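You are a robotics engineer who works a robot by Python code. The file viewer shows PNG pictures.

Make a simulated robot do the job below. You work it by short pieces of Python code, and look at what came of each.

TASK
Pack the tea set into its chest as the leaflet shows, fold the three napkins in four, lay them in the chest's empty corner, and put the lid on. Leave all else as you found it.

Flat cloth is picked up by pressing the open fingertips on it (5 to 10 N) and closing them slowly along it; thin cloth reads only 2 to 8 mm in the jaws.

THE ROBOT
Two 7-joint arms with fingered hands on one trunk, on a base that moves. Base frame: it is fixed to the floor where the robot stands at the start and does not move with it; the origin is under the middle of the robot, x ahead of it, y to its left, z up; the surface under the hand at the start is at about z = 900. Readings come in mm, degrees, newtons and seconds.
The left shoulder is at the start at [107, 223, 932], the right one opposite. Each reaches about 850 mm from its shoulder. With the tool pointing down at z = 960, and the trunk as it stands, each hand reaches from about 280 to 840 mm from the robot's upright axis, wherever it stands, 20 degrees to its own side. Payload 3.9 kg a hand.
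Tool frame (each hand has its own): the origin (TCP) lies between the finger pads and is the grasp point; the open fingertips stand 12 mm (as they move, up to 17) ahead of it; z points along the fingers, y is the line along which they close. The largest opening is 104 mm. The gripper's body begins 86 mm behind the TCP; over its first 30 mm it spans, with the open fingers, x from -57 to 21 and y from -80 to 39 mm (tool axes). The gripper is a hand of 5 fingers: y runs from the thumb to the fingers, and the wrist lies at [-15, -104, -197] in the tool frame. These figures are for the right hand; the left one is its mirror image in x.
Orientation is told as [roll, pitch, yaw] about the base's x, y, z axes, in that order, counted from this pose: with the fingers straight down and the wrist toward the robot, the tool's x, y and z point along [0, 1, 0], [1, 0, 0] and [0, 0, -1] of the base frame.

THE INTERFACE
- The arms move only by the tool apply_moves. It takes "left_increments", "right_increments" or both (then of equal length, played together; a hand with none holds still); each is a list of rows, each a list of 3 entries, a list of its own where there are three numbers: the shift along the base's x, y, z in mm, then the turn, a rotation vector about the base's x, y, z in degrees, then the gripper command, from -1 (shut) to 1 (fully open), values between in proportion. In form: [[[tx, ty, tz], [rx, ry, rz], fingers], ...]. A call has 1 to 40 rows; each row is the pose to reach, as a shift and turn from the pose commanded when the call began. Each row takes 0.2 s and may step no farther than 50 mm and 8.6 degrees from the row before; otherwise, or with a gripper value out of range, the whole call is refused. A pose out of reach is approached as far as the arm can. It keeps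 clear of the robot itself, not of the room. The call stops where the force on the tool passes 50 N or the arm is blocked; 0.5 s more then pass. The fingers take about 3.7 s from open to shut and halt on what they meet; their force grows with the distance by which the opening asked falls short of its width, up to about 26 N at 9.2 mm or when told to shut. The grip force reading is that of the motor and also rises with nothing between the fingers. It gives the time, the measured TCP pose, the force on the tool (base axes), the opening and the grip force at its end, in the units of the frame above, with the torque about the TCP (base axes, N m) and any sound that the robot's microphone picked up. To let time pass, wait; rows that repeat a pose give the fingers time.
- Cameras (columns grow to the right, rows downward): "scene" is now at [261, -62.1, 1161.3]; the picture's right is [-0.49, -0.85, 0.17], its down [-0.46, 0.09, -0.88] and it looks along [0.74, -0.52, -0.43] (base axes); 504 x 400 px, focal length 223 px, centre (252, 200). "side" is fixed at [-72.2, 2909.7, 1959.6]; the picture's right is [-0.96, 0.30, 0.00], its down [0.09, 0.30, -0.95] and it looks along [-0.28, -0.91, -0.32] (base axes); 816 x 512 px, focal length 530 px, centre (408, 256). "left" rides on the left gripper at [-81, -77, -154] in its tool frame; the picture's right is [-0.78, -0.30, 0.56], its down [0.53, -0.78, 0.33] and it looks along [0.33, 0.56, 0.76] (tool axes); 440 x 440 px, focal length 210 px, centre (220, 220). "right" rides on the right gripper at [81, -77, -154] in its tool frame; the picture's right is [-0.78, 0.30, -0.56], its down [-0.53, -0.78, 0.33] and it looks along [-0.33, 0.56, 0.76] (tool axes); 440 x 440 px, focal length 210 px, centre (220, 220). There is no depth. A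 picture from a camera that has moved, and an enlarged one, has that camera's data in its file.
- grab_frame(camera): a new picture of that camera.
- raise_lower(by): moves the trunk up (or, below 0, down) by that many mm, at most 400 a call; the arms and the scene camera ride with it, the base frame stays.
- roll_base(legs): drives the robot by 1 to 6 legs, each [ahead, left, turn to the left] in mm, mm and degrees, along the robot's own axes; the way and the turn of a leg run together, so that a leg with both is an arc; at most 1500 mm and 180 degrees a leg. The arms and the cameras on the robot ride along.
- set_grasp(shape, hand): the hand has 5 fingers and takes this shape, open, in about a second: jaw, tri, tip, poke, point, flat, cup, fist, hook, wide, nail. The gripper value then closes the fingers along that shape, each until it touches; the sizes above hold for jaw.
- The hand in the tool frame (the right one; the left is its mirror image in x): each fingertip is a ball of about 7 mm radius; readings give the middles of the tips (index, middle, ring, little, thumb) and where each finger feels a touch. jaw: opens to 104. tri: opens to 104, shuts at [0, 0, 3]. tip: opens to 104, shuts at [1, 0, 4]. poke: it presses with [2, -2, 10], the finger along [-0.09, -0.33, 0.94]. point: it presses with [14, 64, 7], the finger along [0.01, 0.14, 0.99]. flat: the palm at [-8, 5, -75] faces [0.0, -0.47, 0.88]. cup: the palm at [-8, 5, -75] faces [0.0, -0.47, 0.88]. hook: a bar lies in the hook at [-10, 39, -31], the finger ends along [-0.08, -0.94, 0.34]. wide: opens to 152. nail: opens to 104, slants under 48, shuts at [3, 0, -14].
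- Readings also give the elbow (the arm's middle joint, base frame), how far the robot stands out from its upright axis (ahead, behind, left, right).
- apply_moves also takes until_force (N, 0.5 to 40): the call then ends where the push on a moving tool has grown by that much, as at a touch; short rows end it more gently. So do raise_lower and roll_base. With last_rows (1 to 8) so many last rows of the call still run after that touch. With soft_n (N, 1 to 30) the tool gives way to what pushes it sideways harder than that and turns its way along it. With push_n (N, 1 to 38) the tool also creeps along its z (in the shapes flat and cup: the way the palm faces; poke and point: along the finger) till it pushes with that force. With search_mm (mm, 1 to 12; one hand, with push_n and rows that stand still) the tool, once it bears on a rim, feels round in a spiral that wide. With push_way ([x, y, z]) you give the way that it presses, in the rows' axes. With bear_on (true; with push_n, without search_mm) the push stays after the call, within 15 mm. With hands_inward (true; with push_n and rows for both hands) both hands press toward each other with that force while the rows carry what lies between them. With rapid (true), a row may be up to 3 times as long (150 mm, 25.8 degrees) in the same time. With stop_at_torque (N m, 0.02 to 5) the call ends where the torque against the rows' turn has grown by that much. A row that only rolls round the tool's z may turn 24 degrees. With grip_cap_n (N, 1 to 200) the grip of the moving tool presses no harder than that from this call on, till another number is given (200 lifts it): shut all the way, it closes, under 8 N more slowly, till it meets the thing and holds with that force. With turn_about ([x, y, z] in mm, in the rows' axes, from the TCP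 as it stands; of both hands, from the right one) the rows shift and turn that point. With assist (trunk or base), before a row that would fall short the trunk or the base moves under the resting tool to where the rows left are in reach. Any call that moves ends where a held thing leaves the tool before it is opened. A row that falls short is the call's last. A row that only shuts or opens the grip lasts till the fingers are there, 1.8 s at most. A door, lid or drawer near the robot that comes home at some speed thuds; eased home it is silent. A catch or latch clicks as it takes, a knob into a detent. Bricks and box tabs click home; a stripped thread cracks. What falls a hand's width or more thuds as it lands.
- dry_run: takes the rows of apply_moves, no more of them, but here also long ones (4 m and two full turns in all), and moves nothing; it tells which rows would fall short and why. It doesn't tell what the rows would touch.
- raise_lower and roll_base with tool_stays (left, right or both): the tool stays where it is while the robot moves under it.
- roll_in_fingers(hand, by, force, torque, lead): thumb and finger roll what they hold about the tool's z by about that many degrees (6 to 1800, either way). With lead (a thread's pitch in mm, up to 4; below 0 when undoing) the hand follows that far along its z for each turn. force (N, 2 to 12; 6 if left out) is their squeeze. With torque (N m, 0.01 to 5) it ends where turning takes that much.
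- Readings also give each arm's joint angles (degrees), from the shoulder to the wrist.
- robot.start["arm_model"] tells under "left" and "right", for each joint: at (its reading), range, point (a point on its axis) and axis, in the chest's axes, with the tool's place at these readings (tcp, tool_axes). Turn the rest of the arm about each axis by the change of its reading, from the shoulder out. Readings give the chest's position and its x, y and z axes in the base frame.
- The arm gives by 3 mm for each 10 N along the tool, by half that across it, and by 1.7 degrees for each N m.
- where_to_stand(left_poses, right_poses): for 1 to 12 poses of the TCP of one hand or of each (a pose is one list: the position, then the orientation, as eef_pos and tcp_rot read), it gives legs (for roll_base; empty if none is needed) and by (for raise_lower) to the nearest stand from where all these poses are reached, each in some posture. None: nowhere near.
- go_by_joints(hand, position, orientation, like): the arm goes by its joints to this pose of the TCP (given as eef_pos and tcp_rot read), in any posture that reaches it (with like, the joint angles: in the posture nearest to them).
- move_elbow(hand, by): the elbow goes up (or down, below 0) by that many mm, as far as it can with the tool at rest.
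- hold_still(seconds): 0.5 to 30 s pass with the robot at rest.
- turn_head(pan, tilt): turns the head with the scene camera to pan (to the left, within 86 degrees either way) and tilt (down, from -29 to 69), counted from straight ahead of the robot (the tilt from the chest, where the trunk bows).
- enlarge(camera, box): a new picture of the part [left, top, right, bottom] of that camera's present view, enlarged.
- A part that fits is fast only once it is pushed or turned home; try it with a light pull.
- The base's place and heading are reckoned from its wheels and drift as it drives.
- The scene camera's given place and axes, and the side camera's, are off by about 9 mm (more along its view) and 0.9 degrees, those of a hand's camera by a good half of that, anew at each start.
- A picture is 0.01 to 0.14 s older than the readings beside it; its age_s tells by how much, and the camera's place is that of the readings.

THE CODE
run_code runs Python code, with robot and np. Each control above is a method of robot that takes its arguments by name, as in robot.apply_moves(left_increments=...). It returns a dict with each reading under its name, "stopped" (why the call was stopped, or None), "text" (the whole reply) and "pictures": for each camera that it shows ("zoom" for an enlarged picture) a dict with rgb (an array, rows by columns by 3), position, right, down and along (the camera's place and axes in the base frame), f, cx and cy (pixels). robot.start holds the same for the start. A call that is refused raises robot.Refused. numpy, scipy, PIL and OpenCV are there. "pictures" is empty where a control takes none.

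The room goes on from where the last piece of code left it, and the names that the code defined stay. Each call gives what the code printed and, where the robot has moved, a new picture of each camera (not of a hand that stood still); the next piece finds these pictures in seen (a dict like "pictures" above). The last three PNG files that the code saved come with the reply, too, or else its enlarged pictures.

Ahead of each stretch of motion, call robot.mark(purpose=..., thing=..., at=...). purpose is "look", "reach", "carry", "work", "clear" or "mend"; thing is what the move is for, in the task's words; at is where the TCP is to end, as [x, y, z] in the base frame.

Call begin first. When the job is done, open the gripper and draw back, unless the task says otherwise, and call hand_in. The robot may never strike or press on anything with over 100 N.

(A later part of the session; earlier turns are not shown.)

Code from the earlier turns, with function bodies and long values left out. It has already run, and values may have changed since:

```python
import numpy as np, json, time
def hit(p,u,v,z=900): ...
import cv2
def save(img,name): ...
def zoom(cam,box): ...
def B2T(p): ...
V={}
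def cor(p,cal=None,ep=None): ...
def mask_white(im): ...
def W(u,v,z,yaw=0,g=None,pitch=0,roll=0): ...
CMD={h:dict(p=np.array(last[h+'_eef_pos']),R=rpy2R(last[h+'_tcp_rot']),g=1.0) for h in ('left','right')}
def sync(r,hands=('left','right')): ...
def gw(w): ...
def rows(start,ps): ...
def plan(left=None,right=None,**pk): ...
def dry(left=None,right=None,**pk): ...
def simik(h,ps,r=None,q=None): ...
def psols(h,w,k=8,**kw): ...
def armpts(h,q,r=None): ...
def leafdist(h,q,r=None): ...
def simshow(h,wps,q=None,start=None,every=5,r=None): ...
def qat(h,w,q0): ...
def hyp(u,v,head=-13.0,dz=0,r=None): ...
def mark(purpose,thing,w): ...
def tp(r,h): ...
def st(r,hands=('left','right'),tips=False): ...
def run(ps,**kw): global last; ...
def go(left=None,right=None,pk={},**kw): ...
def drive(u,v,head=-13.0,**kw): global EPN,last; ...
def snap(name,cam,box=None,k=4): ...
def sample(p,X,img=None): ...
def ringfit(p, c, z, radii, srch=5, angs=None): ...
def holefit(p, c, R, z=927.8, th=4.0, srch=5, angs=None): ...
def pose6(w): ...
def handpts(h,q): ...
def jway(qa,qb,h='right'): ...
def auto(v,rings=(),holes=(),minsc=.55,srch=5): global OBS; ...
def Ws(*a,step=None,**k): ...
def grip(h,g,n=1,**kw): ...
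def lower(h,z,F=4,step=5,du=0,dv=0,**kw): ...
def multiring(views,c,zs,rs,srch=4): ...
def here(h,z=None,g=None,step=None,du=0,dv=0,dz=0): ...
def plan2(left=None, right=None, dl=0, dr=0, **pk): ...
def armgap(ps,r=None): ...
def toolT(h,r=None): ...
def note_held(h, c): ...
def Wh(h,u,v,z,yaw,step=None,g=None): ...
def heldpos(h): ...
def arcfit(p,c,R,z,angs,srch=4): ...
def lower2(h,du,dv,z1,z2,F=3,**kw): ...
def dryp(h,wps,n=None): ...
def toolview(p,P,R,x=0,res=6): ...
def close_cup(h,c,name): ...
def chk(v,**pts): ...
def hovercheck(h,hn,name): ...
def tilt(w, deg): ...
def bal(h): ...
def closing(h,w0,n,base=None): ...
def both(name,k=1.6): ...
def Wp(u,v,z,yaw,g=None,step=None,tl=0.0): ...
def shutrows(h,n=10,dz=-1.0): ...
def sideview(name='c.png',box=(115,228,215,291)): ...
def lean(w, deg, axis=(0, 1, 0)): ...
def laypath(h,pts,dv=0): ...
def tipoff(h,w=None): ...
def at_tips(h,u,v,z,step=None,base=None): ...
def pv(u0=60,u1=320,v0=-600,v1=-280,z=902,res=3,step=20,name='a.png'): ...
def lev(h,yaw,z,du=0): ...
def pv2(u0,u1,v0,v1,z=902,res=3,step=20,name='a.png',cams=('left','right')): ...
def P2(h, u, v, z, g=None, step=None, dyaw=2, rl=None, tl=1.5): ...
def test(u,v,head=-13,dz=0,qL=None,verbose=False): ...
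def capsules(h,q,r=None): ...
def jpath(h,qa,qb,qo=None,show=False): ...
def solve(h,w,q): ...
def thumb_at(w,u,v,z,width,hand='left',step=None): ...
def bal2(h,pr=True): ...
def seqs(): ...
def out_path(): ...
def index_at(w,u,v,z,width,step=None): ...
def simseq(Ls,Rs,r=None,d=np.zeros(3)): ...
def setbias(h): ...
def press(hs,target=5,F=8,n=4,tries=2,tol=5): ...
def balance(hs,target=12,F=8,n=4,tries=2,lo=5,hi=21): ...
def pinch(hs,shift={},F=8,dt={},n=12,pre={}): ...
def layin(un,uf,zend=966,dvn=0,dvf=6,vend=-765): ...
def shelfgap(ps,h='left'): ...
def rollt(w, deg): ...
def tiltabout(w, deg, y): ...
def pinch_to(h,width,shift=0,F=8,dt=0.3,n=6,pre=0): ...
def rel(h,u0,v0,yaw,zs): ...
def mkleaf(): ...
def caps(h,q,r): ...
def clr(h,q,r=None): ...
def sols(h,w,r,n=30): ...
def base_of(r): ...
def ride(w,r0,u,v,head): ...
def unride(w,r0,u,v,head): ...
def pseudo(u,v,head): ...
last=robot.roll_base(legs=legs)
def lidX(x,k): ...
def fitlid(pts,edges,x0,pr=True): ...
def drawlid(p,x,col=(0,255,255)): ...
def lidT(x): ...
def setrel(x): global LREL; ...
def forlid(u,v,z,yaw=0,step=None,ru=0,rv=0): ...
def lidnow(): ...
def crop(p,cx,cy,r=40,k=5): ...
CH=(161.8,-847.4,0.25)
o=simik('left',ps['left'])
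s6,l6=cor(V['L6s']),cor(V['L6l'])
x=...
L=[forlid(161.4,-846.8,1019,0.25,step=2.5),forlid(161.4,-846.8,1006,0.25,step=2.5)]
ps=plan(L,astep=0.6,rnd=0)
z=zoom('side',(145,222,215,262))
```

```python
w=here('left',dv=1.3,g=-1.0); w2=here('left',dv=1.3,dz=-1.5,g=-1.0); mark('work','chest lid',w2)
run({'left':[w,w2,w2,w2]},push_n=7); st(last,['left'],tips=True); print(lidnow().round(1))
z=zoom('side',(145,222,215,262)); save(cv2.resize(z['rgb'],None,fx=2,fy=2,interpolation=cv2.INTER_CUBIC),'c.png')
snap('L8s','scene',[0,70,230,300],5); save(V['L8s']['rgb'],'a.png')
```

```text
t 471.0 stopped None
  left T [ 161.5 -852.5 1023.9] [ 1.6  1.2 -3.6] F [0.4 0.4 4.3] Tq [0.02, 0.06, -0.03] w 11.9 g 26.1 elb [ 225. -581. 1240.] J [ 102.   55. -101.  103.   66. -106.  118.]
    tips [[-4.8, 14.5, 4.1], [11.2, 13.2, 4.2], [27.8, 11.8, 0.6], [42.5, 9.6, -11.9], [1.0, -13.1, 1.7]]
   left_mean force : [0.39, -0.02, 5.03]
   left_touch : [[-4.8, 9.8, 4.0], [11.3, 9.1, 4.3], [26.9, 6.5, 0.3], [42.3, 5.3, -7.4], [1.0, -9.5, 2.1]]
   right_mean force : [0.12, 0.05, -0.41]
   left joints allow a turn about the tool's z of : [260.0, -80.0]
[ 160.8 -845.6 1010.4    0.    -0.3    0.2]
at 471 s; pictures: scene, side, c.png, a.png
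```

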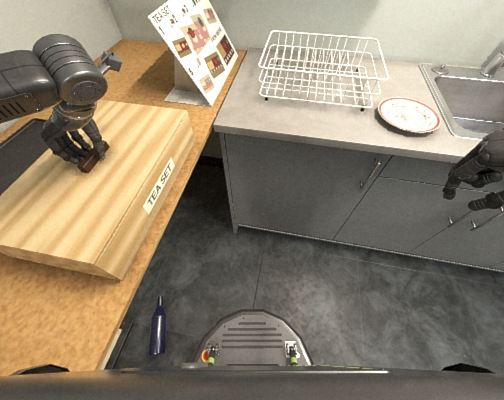

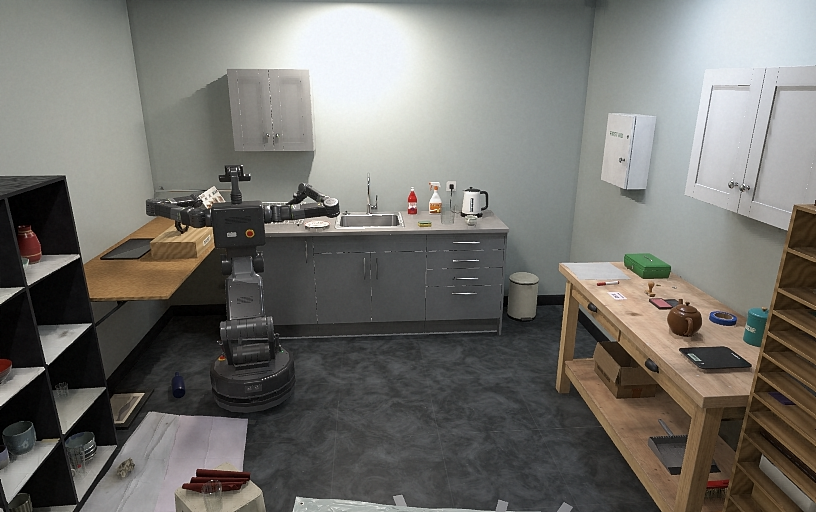

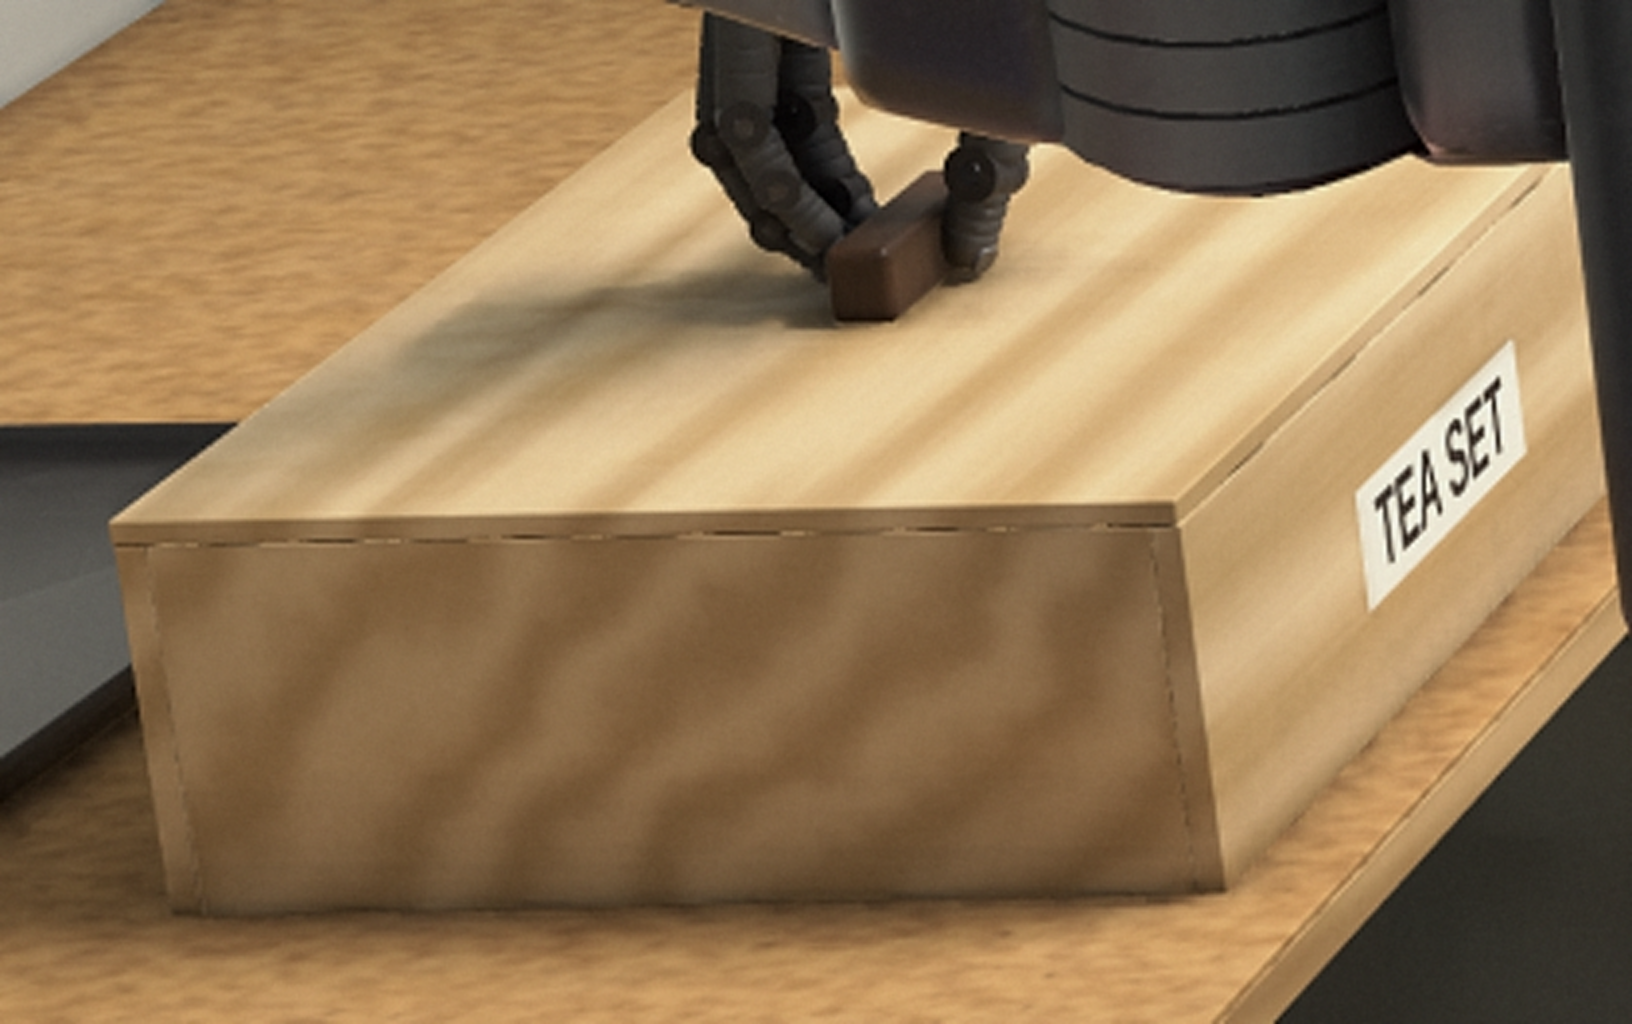

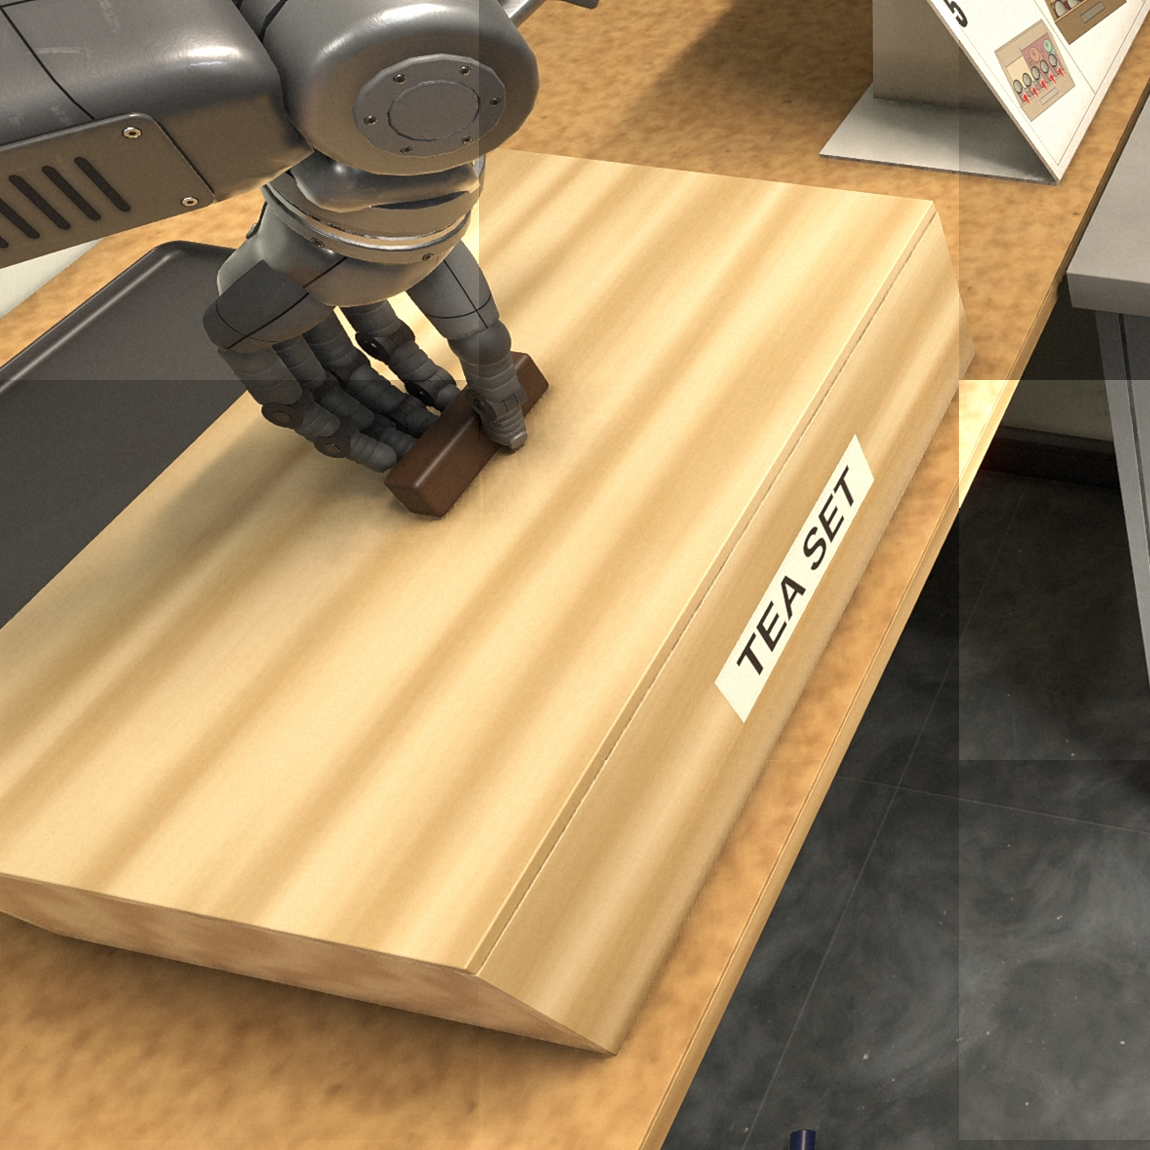

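```python
L=[here('left',dz=2.0,g=gw(24),step=5),here('left',dz=4,g=gw(48),step=5),here('left',dz=50,g=gw(56),step=16),dict(W(70,-835,1125,-30),g=gw(85),step=34),dict(W(-50,-830,1130,-55),g=1.0,step=34)]
ps=plan(L); n=len(ps['left']); ps['right']=[dict(CMD['right'],g=CMD['right']['g']+(1-CMD['right']['g'])*(i+1)/n) for i in range(n)]
o=simik('left',ps['left']); print(n,round(max(a[1] for a in o),1),min(a[0][5] for a in o).round(),o[-1][0].round()); g=armgap(ps)
for p in ps['left'][:7]: print(B2T(p['p']).round(1),round(p['g'],2))
if g>30 and max(a[1] for a in o)<3:
    mark('clear','chest lid',L[-1]); run(ps); st(last,tips=True)
    snap('L9s','scene',[0,0,300,330],4); save(V['L9s']['rgb'],'a.png')
    z=zoom('side',(95,180,235,310)); save(cv2.resize(z['rgb'],None,fx=2,fy=2,interpolation=cv2.INTER_CUBIC),'c.png')
```

```text
19 0.5 -112.0 [ 114.   42.  -89.  125.   77. -104.  102.]
arm gap 326 {'left': 'err 0.5 leaf 339', 'right': 'err 0.1 leaf 770'}
[ 161.5 -852.5 1024.2] -0.94
[ 161.5 -852.5 1024.7] -0.82
[ 161.5 -852.5 1025.2] -0.69
[ 161.5 -852.5 1025.8] -0.56
[ 161.5 -852.5 1026.4] -0.43
[ 161.5 -852.5 1026.9] -0.3
[ 161.5 -852.5 1028. ] -0.18
t 478.3 stopped None
  left T [ -50.2 -830.8 1126.2] [  0.    0.4 -55. ] F [0.3 0.3 0.2] Tq [0.0, 0.06, -0.02] w 98.1 g 0.1 elb [ 181. -615. 1320.] J [119.  43. -96. 125.  78. -98. 102.]
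    tips [[-5.9, 58.5, 2.4], [11.4, 58.5, 4.3], [28.0, 60.1, 0.3], [43.4, 57.8, -18.3], [0.4, -58.8, 1.8]]
  right T [-552.4 -802.8 1108.8] [ -0.2  -0.3 -23.8] F [ 0.3  0.3 -0.3] Tq [-0.04, 0.03, -0.02] w 91.1 g 0.1 elb [-832. -541. 1230.] J [ 75. 102. -53. 129. 122. -70. -26.]
    tips [[0.3, 57.0, 2.2], [-8.7, -3.6, -47.3], [-24.8, -7.0, -55.5], [-36.2, -8.8, -61.9], [0.2, -60.2, 1.4]]
   left joints allow a turn about the tool's z of : [250.0, -110.0]
   right joints allow a turn about the tool's z of : [40.0, -170.0]
at 480 s; pictures: scene, right, left, side, a.png, c.png
```

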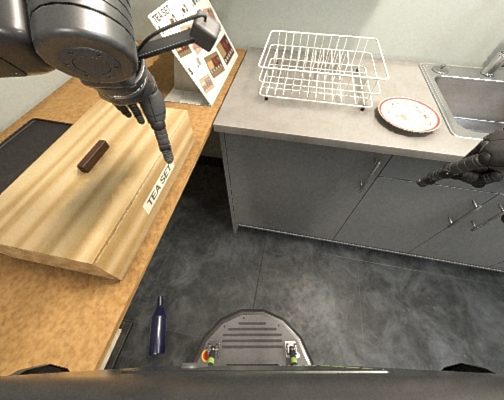

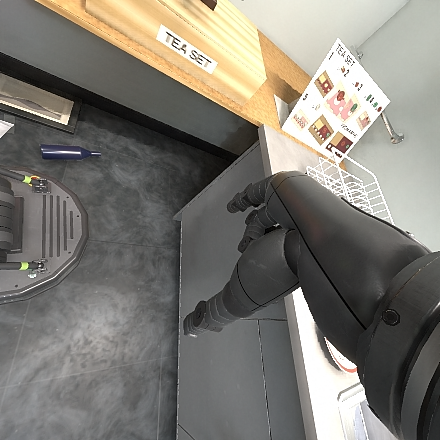

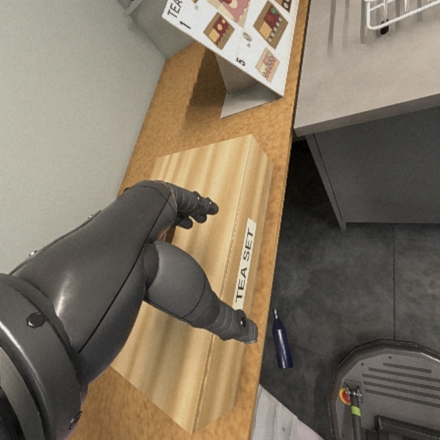

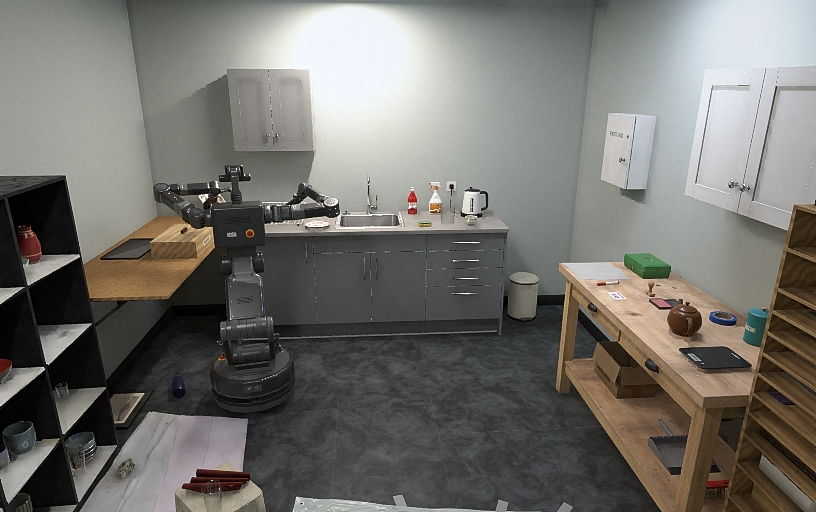

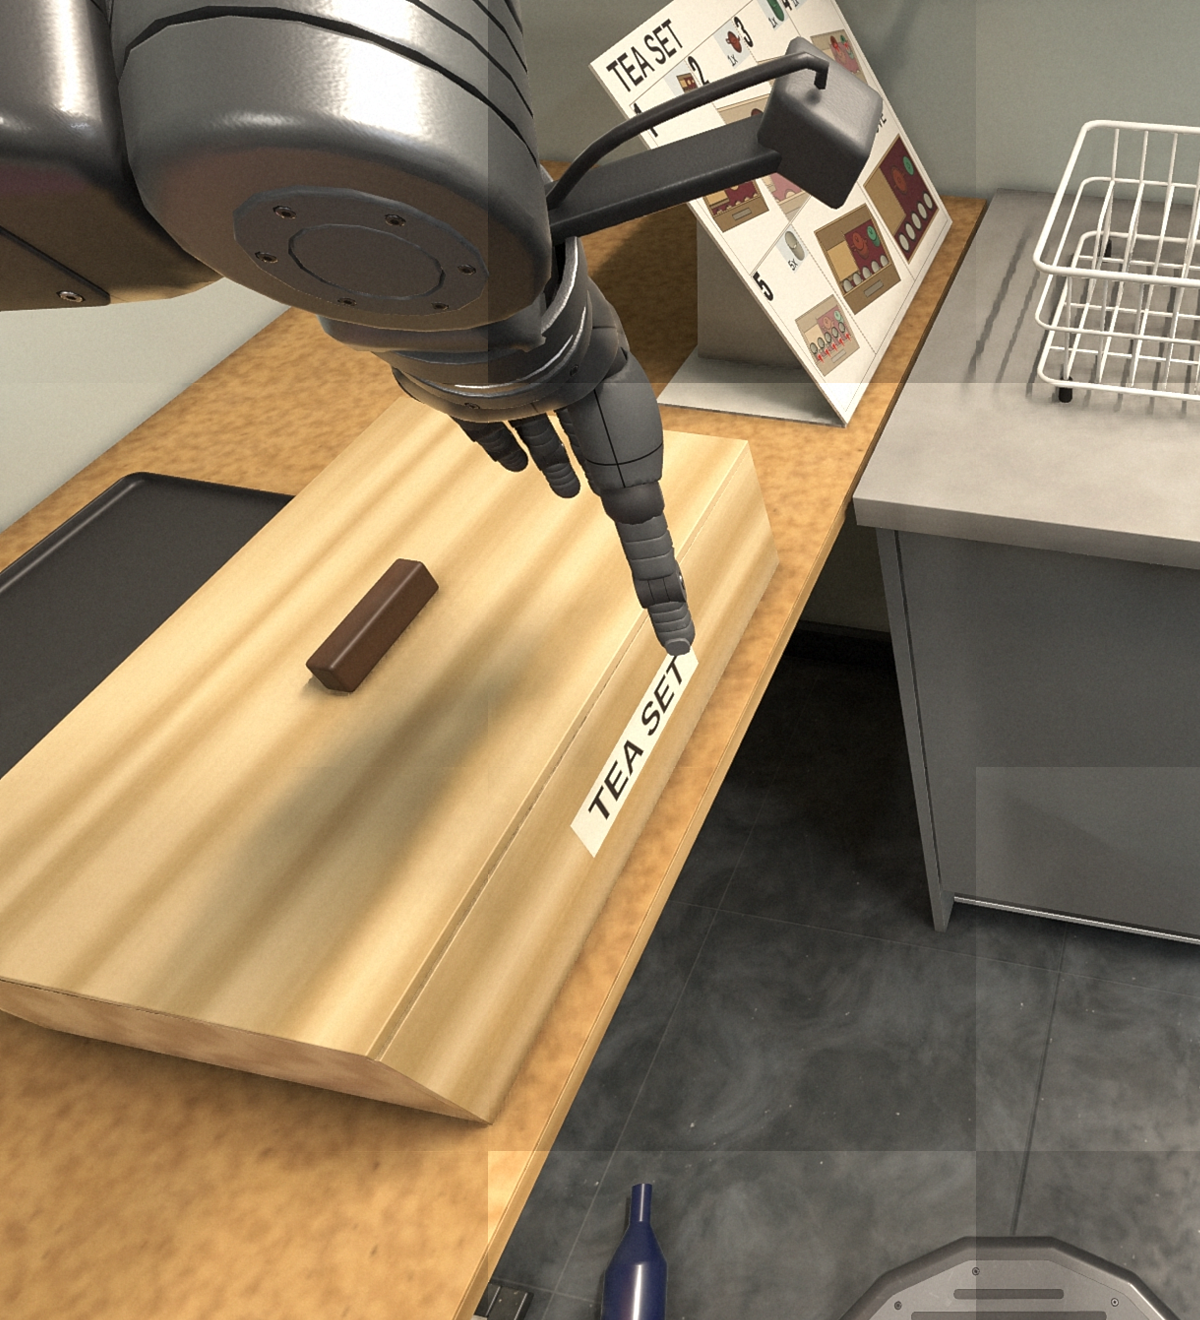

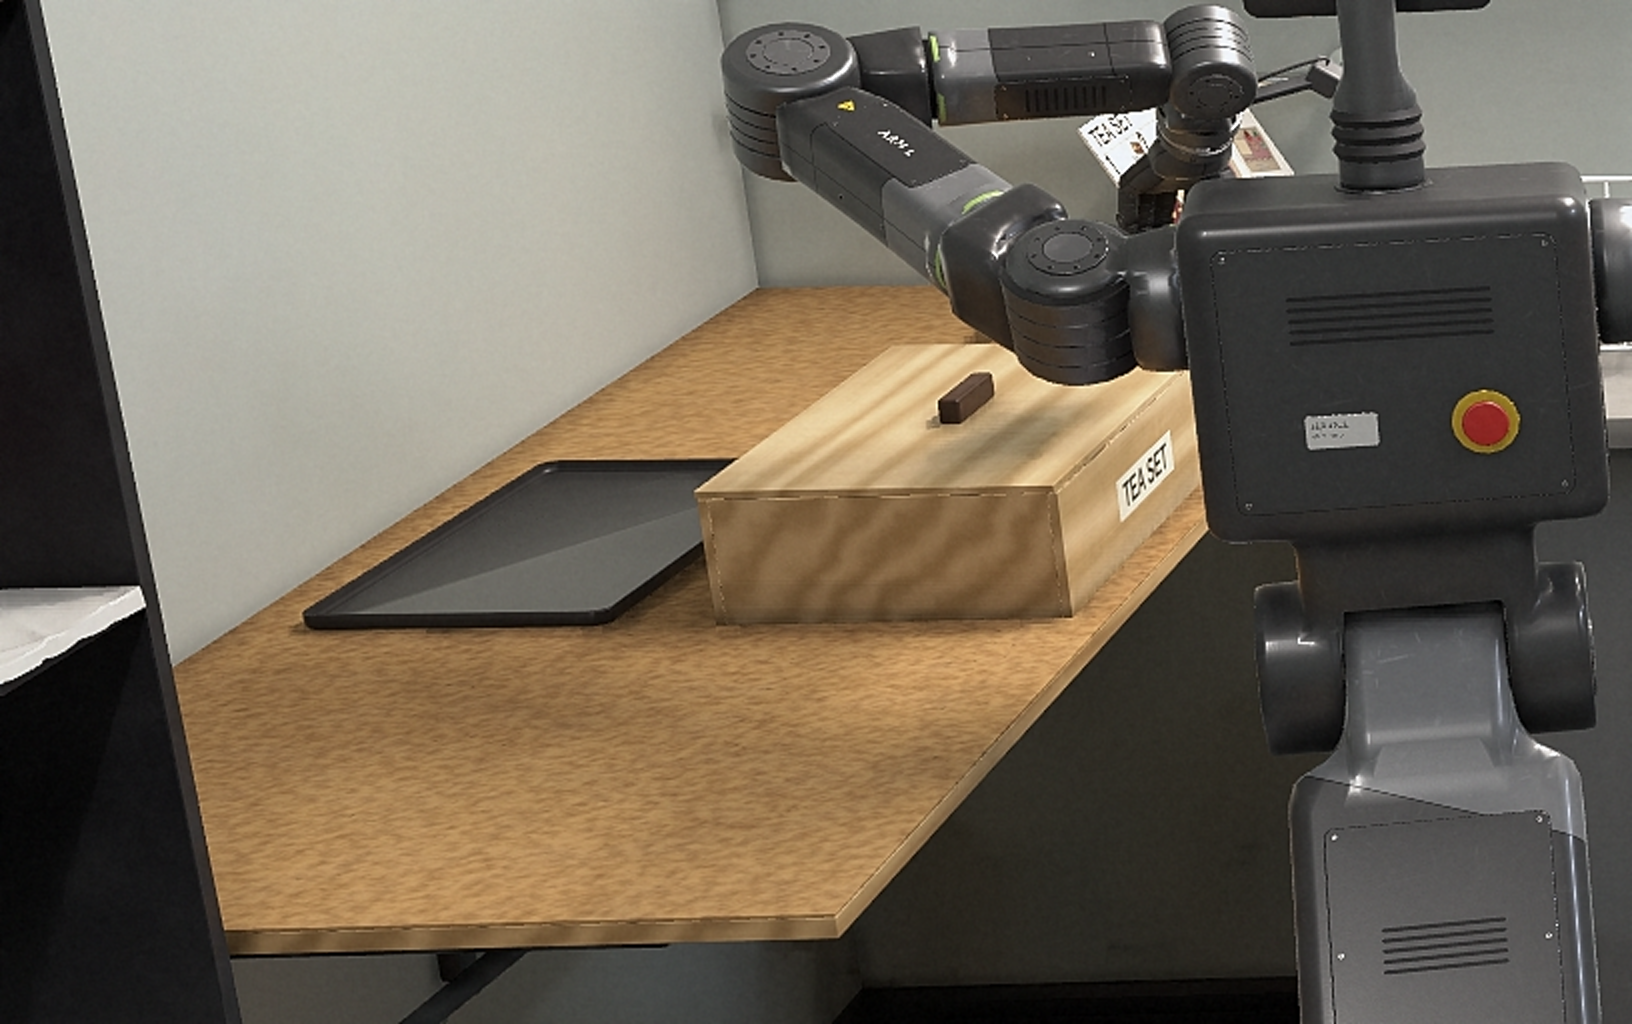

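```python
z=zoom('side',(145,222,215,262)); save(cv2.resize(z['rgb'],None,fx=1.6,fy=1.6,interpolation=cv2.INTER_CUBIC),'a.png')
a=zoom('left',[160,370,230,440])['rgb']; b=zoom('left',[215,115,285,185])['rgb']; c=zoom('right',[225,15,295,85])['rgb']
save(np.hstack([a,b,c]),'b.png')
```

```text
at 483 s; pictures: a.png, b.png
```

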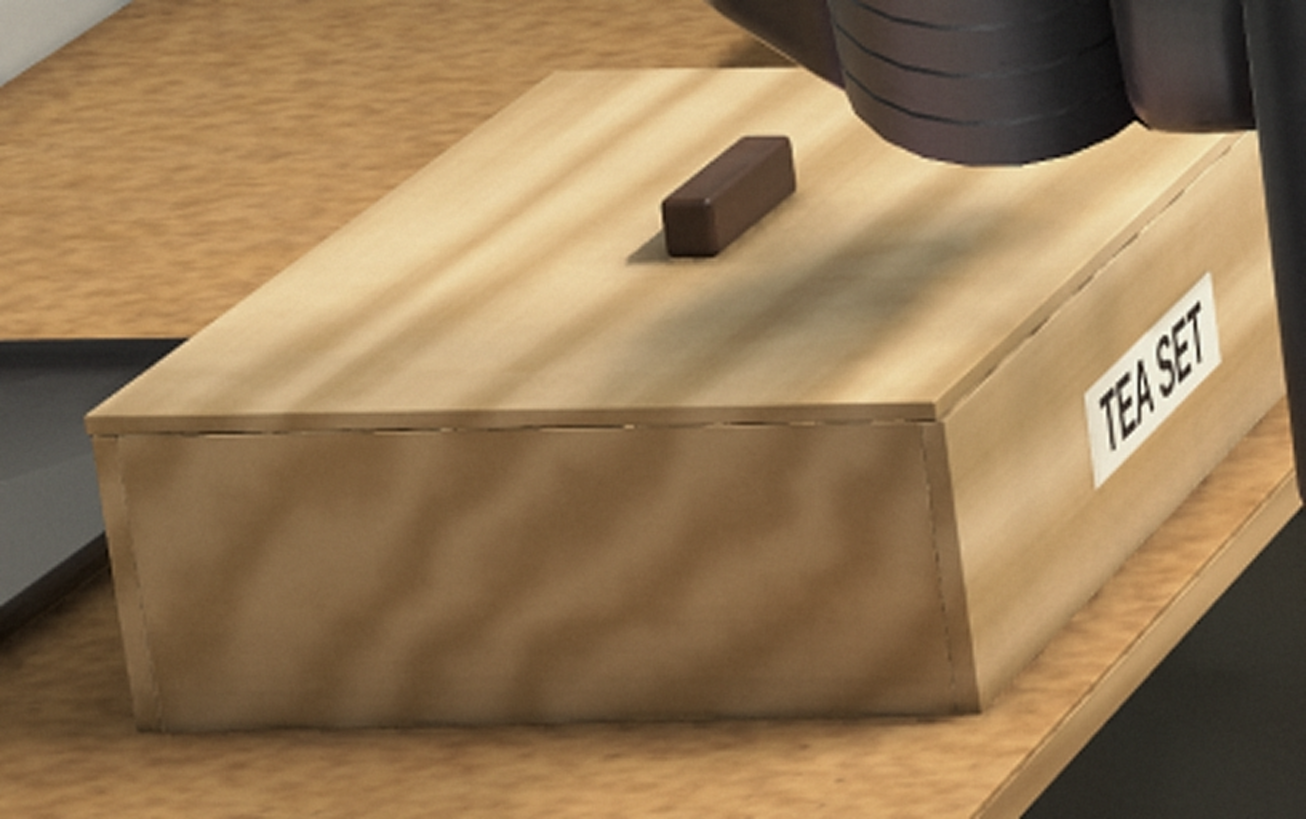

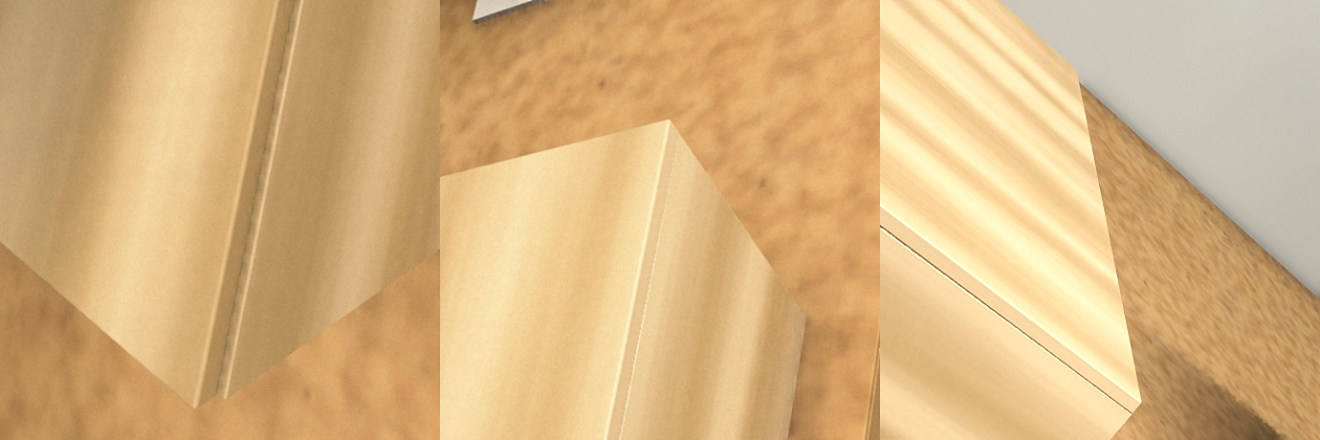

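Request:
hand_in()

```text
Handed in.
```

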